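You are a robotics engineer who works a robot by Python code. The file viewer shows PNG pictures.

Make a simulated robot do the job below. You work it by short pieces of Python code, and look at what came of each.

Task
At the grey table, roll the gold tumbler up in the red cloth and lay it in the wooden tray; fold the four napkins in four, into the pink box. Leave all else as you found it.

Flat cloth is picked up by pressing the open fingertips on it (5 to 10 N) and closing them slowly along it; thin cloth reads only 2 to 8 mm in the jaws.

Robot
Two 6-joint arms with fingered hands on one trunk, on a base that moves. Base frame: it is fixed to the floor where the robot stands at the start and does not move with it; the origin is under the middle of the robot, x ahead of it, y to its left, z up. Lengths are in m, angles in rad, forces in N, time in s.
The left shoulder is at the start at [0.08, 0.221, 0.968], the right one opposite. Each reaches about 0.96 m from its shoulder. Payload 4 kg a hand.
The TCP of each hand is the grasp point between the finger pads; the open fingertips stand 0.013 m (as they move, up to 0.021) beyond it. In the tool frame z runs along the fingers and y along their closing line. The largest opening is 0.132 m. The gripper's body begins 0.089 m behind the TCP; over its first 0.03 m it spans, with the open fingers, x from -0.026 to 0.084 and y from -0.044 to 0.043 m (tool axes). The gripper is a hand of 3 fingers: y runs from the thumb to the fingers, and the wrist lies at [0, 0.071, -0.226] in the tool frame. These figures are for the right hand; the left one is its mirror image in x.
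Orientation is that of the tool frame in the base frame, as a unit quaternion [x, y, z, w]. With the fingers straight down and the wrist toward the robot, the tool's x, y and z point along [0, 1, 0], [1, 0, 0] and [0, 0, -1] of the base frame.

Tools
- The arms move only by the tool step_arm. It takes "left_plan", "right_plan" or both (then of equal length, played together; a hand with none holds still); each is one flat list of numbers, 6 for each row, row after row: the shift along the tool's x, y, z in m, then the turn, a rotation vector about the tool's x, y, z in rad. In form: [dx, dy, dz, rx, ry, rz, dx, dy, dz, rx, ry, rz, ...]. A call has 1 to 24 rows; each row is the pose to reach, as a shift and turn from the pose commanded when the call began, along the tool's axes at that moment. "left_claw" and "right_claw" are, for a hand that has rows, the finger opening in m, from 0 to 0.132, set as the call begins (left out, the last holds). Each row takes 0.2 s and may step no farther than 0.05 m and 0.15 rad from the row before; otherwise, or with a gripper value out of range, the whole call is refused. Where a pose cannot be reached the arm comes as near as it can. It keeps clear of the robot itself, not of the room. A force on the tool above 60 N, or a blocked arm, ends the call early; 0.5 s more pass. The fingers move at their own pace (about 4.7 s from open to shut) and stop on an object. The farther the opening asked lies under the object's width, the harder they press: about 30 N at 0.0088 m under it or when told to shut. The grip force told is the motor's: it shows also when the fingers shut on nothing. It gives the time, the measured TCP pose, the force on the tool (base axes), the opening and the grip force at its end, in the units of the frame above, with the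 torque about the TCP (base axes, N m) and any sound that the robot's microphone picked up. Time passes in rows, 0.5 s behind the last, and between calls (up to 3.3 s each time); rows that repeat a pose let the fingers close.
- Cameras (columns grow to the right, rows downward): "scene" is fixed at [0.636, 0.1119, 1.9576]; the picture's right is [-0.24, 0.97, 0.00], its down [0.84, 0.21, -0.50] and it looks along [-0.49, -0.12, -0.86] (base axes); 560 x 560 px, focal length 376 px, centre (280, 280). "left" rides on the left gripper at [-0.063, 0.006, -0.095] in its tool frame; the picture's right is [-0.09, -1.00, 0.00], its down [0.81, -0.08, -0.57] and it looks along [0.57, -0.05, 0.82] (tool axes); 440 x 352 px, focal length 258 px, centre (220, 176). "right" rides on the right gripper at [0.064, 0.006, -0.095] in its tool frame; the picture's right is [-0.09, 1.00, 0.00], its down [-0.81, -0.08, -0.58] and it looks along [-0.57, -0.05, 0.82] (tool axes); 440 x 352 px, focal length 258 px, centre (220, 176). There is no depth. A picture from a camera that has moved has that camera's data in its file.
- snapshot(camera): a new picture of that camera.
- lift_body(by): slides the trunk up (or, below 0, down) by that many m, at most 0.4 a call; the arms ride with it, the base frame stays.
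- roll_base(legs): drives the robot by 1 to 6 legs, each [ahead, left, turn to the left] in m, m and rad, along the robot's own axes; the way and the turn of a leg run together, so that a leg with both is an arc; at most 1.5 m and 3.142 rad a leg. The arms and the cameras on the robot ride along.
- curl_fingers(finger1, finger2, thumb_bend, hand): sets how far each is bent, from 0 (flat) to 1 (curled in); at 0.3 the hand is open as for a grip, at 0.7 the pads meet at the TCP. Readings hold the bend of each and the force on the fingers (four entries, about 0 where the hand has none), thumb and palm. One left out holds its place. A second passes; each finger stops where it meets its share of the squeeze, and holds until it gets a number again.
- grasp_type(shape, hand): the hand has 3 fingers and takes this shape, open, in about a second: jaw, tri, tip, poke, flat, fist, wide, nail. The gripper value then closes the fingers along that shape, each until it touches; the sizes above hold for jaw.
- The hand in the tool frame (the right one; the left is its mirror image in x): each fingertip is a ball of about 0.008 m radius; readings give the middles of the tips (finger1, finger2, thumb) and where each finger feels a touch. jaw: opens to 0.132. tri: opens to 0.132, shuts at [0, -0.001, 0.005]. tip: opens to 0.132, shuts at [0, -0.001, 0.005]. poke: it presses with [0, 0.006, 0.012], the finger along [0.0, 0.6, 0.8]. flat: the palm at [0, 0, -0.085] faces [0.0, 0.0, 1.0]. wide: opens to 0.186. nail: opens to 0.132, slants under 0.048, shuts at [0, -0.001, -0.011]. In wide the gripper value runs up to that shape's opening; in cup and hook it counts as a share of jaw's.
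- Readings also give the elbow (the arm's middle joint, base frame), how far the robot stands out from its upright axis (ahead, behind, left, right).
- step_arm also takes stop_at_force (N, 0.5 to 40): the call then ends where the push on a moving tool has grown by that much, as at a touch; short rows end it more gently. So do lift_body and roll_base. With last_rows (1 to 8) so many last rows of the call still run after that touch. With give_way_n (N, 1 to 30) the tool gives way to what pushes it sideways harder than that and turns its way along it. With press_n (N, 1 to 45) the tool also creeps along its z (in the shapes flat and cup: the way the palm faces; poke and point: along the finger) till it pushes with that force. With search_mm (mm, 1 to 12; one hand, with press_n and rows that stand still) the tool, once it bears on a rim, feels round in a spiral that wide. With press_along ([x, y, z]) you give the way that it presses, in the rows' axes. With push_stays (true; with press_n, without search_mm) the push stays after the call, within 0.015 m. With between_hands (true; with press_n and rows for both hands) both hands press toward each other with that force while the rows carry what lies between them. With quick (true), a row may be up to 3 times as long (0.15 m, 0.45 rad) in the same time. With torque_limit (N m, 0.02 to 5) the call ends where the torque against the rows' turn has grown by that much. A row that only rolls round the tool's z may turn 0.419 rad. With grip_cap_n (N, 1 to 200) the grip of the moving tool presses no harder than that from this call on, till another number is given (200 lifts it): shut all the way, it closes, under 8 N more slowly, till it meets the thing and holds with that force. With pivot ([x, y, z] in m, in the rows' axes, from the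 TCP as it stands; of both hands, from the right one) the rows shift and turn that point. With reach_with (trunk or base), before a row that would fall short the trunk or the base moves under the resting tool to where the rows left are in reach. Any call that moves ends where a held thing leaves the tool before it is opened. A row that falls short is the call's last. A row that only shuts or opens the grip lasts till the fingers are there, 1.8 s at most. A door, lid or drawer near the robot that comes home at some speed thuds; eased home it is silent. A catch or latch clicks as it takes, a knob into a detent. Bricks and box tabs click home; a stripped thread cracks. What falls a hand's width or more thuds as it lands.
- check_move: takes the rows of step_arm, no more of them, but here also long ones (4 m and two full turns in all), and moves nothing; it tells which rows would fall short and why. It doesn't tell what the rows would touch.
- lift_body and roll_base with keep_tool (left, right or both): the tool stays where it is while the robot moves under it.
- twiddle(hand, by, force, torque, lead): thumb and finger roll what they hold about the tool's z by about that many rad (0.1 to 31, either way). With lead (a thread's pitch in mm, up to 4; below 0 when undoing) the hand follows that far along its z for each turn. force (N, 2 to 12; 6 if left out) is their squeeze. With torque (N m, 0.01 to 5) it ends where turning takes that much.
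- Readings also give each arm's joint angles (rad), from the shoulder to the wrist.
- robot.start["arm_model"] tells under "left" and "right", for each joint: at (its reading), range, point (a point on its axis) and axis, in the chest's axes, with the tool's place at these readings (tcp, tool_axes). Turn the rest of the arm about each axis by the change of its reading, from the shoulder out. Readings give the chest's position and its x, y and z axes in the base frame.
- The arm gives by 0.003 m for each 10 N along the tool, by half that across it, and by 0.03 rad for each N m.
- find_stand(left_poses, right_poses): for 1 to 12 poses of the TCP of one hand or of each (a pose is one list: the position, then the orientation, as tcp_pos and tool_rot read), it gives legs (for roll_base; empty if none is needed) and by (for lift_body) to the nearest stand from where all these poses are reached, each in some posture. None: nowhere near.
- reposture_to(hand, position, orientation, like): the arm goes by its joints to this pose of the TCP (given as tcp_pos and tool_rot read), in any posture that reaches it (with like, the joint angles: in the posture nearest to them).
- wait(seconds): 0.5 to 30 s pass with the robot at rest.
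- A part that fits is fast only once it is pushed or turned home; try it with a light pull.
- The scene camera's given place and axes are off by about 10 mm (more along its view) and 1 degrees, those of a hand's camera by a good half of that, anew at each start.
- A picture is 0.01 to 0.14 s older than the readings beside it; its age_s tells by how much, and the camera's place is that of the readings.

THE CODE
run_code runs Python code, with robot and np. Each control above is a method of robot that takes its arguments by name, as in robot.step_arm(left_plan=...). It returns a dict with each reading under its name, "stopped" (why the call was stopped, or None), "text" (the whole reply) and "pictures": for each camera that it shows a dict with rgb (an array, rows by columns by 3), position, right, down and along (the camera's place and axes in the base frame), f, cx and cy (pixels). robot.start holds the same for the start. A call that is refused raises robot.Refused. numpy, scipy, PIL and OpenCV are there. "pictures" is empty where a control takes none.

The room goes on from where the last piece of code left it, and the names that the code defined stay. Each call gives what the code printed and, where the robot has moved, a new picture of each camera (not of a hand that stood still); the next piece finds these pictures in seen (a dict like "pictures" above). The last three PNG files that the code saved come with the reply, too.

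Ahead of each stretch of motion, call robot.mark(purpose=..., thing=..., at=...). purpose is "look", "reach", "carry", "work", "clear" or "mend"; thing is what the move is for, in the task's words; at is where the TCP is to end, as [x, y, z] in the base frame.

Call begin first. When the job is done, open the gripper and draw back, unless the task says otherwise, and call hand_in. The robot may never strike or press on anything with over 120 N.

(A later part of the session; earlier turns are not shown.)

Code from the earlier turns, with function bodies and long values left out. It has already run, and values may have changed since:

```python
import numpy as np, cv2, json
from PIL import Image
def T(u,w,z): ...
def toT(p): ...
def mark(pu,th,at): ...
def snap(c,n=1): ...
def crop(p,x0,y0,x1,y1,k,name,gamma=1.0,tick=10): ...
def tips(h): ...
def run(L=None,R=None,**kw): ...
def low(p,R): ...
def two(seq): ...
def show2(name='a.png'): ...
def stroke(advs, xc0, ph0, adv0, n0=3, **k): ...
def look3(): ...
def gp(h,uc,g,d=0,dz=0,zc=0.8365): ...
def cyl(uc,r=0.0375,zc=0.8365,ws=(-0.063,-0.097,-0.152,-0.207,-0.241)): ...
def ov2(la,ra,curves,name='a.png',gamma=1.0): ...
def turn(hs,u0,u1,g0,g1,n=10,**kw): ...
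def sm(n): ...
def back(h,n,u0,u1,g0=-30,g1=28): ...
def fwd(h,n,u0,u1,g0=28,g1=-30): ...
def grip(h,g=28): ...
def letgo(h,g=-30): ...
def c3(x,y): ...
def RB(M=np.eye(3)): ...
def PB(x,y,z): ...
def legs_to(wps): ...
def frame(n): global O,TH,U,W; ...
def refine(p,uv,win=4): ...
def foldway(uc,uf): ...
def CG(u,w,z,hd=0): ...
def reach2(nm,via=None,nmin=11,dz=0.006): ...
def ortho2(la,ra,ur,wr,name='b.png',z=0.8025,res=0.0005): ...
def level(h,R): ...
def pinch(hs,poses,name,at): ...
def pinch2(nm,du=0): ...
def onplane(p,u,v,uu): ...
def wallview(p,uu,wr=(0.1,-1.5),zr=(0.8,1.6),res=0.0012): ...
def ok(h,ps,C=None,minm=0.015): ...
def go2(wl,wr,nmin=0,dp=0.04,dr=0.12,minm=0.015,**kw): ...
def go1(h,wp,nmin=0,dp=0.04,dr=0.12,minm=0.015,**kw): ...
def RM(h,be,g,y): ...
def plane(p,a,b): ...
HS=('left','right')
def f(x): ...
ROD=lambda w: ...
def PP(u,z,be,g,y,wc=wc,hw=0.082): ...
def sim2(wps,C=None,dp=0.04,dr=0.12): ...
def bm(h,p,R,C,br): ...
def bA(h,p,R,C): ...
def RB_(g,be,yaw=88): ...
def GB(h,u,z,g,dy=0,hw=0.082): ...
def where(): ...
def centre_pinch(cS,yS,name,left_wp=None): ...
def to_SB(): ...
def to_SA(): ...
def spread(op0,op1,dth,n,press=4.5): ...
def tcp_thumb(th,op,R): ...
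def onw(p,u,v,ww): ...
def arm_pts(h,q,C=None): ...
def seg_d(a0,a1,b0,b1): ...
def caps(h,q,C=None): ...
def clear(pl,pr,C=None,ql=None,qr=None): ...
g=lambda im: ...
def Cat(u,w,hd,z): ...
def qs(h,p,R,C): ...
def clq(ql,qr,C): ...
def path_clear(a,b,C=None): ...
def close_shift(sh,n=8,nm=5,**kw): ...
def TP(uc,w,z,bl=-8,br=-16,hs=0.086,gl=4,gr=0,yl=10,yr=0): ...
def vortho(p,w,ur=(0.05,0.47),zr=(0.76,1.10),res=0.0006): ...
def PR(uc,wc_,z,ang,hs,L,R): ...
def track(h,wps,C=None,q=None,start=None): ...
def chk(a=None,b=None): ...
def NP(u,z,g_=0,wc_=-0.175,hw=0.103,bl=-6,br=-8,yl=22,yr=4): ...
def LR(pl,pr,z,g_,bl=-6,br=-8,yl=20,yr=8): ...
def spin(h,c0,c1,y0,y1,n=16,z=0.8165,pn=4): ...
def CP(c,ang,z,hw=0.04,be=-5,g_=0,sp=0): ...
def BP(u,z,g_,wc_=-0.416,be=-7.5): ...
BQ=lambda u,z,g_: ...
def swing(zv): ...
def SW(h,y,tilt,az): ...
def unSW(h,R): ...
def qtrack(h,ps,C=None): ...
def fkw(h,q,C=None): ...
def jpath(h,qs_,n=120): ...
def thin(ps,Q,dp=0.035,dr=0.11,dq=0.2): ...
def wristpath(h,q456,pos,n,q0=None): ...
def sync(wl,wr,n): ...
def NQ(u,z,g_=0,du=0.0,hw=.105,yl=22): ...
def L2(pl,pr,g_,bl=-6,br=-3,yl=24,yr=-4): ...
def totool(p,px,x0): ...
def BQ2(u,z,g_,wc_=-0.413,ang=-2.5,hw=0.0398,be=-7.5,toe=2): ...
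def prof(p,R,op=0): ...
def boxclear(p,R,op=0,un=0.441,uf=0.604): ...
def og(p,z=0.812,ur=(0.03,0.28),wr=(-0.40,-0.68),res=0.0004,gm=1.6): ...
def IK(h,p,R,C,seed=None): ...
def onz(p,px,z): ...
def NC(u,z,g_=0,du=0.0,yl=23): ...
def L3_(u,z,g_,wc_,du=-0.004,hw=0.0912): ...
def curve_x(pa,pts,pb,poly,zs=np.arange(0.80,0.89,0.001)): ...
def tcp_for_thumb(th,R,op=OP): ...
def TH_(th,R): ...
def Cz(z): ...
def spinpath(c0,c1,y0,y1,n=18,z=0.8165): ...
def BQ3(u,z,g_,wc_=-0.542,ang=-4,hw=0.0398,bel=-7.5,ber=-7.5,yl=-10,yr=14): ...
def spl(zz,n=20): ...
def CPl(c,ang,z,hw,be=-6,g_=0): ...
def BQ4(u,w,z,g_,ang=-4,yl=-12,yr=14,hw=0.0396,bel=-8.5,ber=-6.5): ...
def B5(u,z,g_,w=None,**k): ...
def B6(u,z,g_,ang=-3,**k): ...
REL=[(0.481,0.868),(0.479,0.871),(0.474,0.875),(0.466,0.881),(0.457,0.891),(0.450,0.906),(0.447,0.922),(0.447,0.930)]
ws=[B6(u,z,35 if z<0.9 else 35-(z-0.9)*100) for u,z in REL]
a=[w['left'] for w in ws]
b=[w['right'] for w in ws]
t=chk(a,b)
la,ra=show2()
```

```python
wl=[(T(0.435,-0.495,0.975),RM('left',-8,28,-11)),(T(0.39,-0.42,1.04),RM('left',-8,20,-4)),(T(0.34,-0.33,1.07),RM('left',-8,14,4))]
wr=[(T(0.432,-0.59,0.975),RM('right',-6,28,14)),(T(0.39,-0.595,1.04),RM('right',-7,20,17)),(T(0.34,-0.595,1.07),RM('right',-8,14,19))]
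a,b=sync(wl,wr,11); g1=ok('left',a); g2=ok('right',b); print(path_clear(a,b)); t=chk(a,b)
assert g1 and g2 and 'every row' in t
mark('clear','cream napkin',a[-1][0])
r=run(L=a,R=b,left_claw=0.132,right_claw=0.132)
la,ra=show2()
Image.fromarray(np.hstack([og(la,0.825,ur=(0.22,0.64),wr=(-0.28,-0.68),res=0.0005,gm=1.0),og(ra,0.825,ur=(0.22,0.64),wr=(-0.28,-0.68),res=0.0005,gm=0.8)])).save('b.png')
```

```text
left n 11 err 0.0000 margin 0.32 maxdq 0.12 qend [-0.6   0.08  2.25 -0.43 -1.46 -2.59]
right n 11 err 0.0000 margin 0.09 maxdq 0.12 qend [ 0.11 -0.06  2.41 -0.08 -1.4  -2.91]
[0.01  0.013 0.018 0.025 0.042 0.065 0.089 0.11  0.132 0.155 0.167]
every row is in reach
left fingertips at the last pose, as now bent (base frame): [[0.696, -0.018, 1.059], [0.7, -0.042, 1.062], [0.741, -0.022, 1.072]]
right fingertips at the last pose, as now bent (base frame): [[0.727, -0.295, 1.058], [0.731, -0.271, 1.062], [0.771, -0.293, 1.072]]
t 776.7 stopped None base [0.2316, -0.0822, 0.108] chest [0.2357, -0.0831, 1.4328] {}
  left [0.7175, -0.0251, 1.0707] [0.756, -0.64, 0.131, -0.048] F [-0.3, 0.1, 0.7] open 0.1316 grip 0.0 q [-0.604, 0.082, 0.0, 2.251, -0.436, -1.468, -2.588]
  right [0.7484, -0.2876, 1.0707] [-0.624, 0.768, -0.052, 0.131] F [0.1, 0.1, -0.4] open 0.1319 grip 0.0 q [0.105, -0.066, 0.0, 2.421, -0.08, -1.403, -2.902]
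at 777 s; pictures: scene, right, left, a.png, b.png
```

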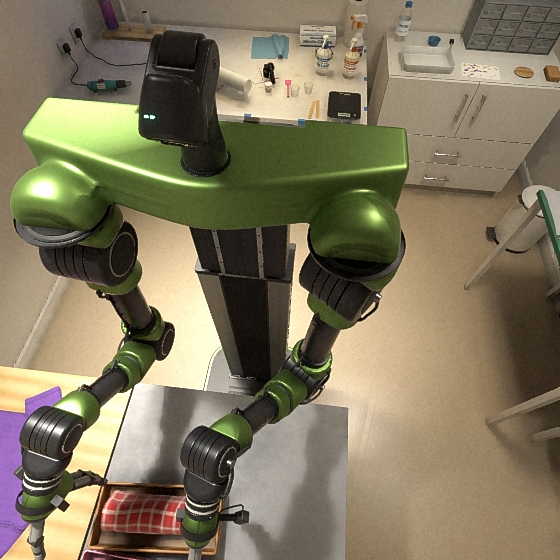

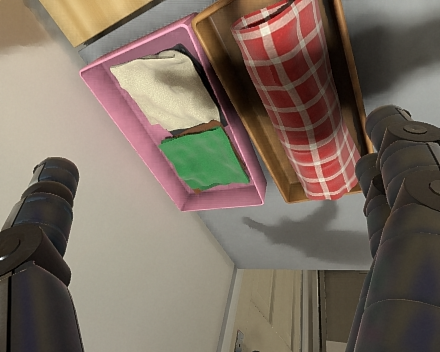

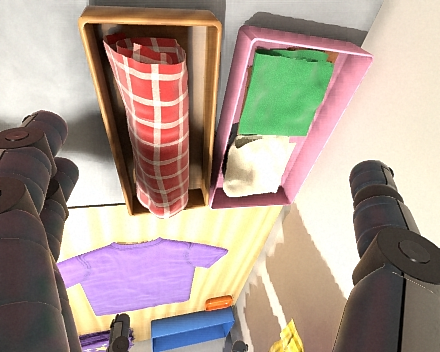

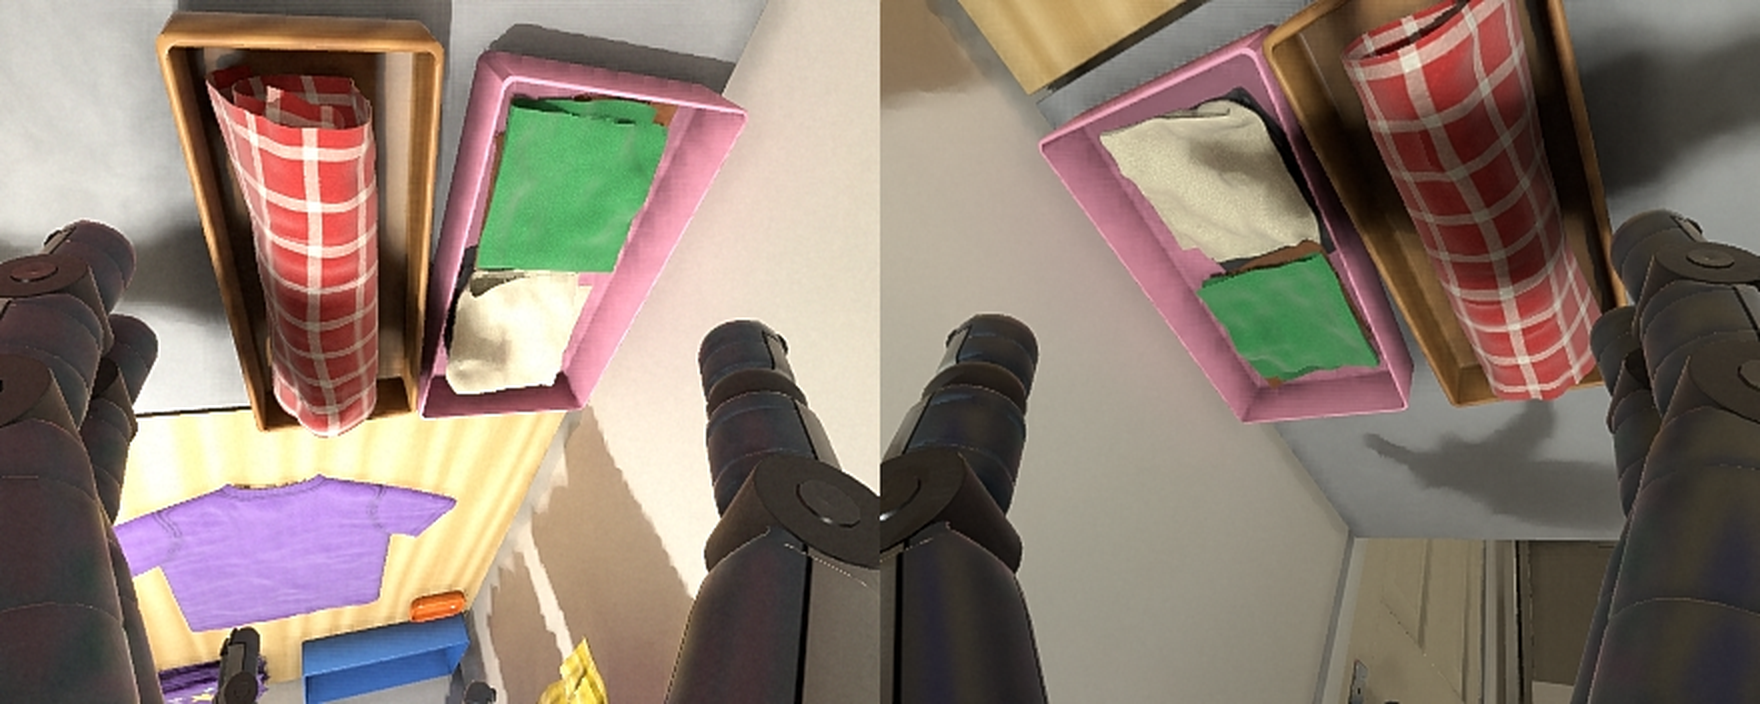

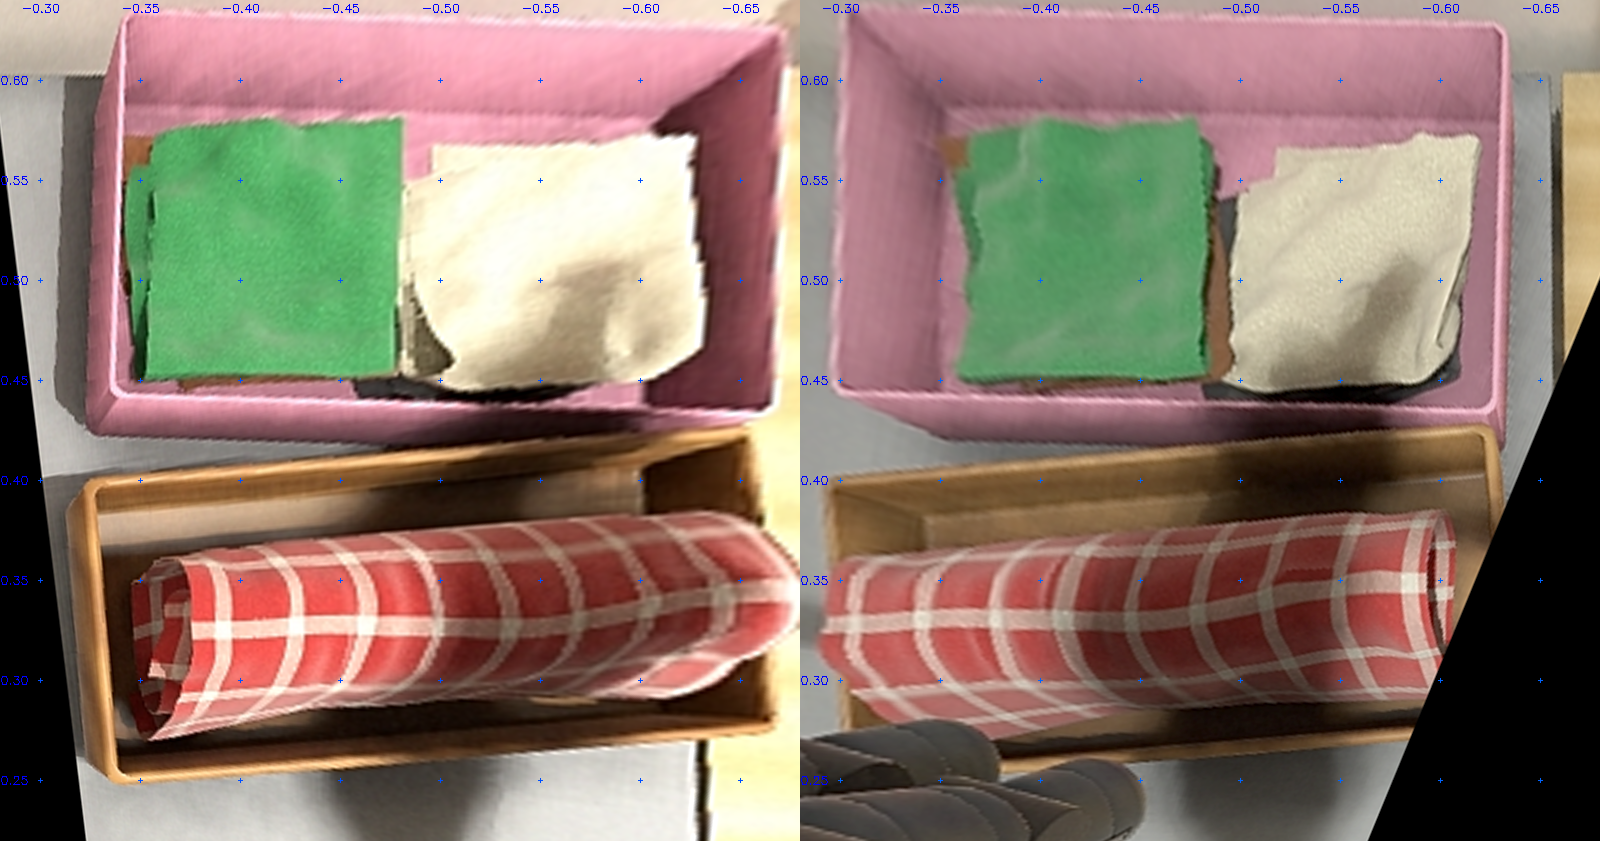

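```python
s=snap('scene')
st0=robot.start['pictures']['scene']['rgb']
Image.fromarray(np.hstack([st0,s['rgb']])).resize((1792,896),Image.LANCZOS).save('a.png')
crop(la,205,15,385,215,5,'b.png',gamma=1.5)
print([toT(tips(h)).round(3).tolist() for h in HS])
```

```text
[[[0.268, -0.324, 1.046], [0.269, -0.347, 1.05], [0.413, -0.325, 1.085]], [[0.271, -0.581, 1.046], [0.277, -0.559, 1.049], [0.41, -0.618, 1.085]]]
at 777 s; pictures: a.png, b.png
```

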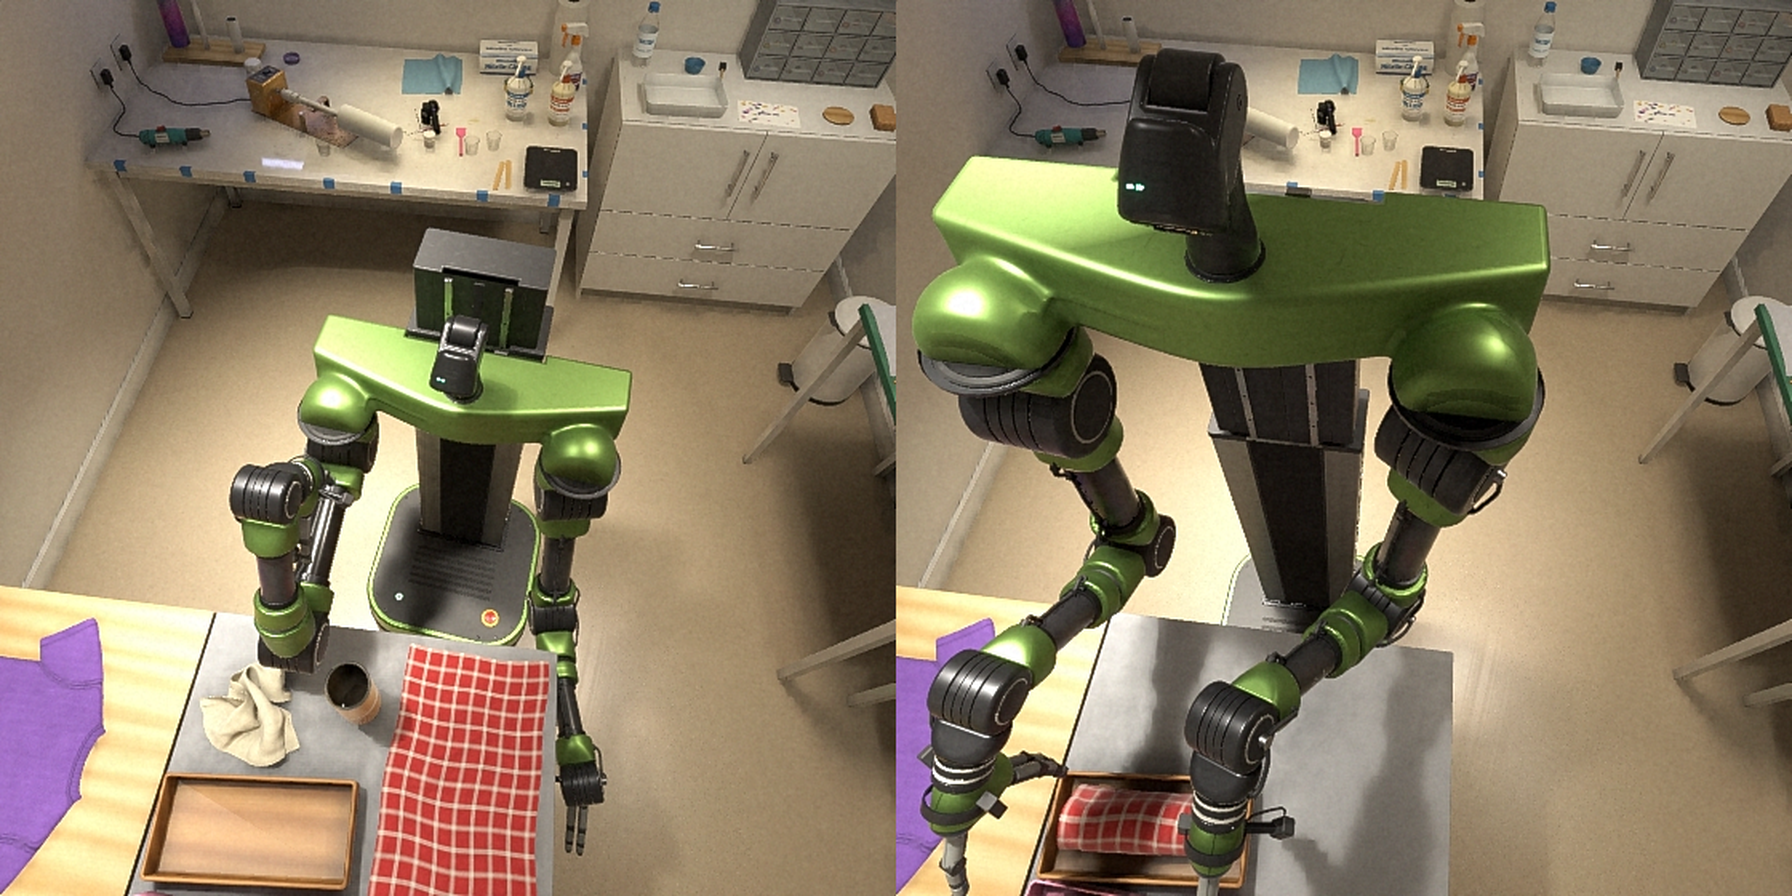

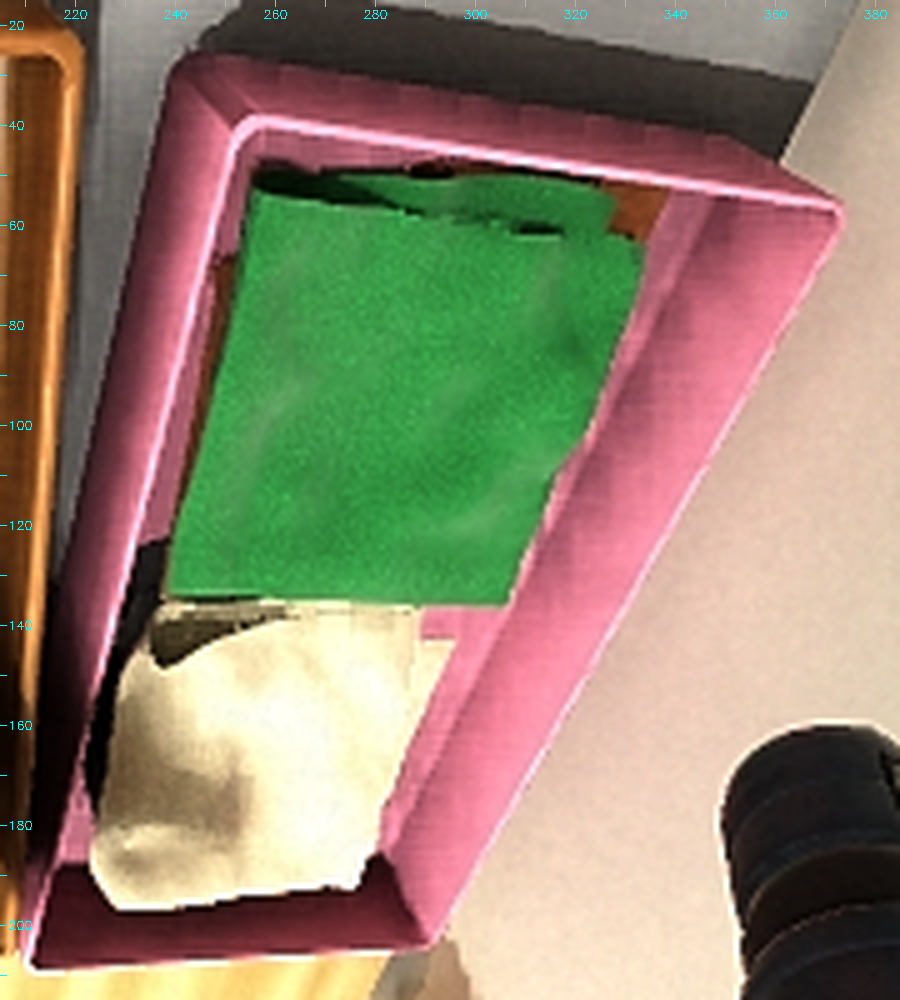

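Request:
hand_in()

```text
Handed in.
```

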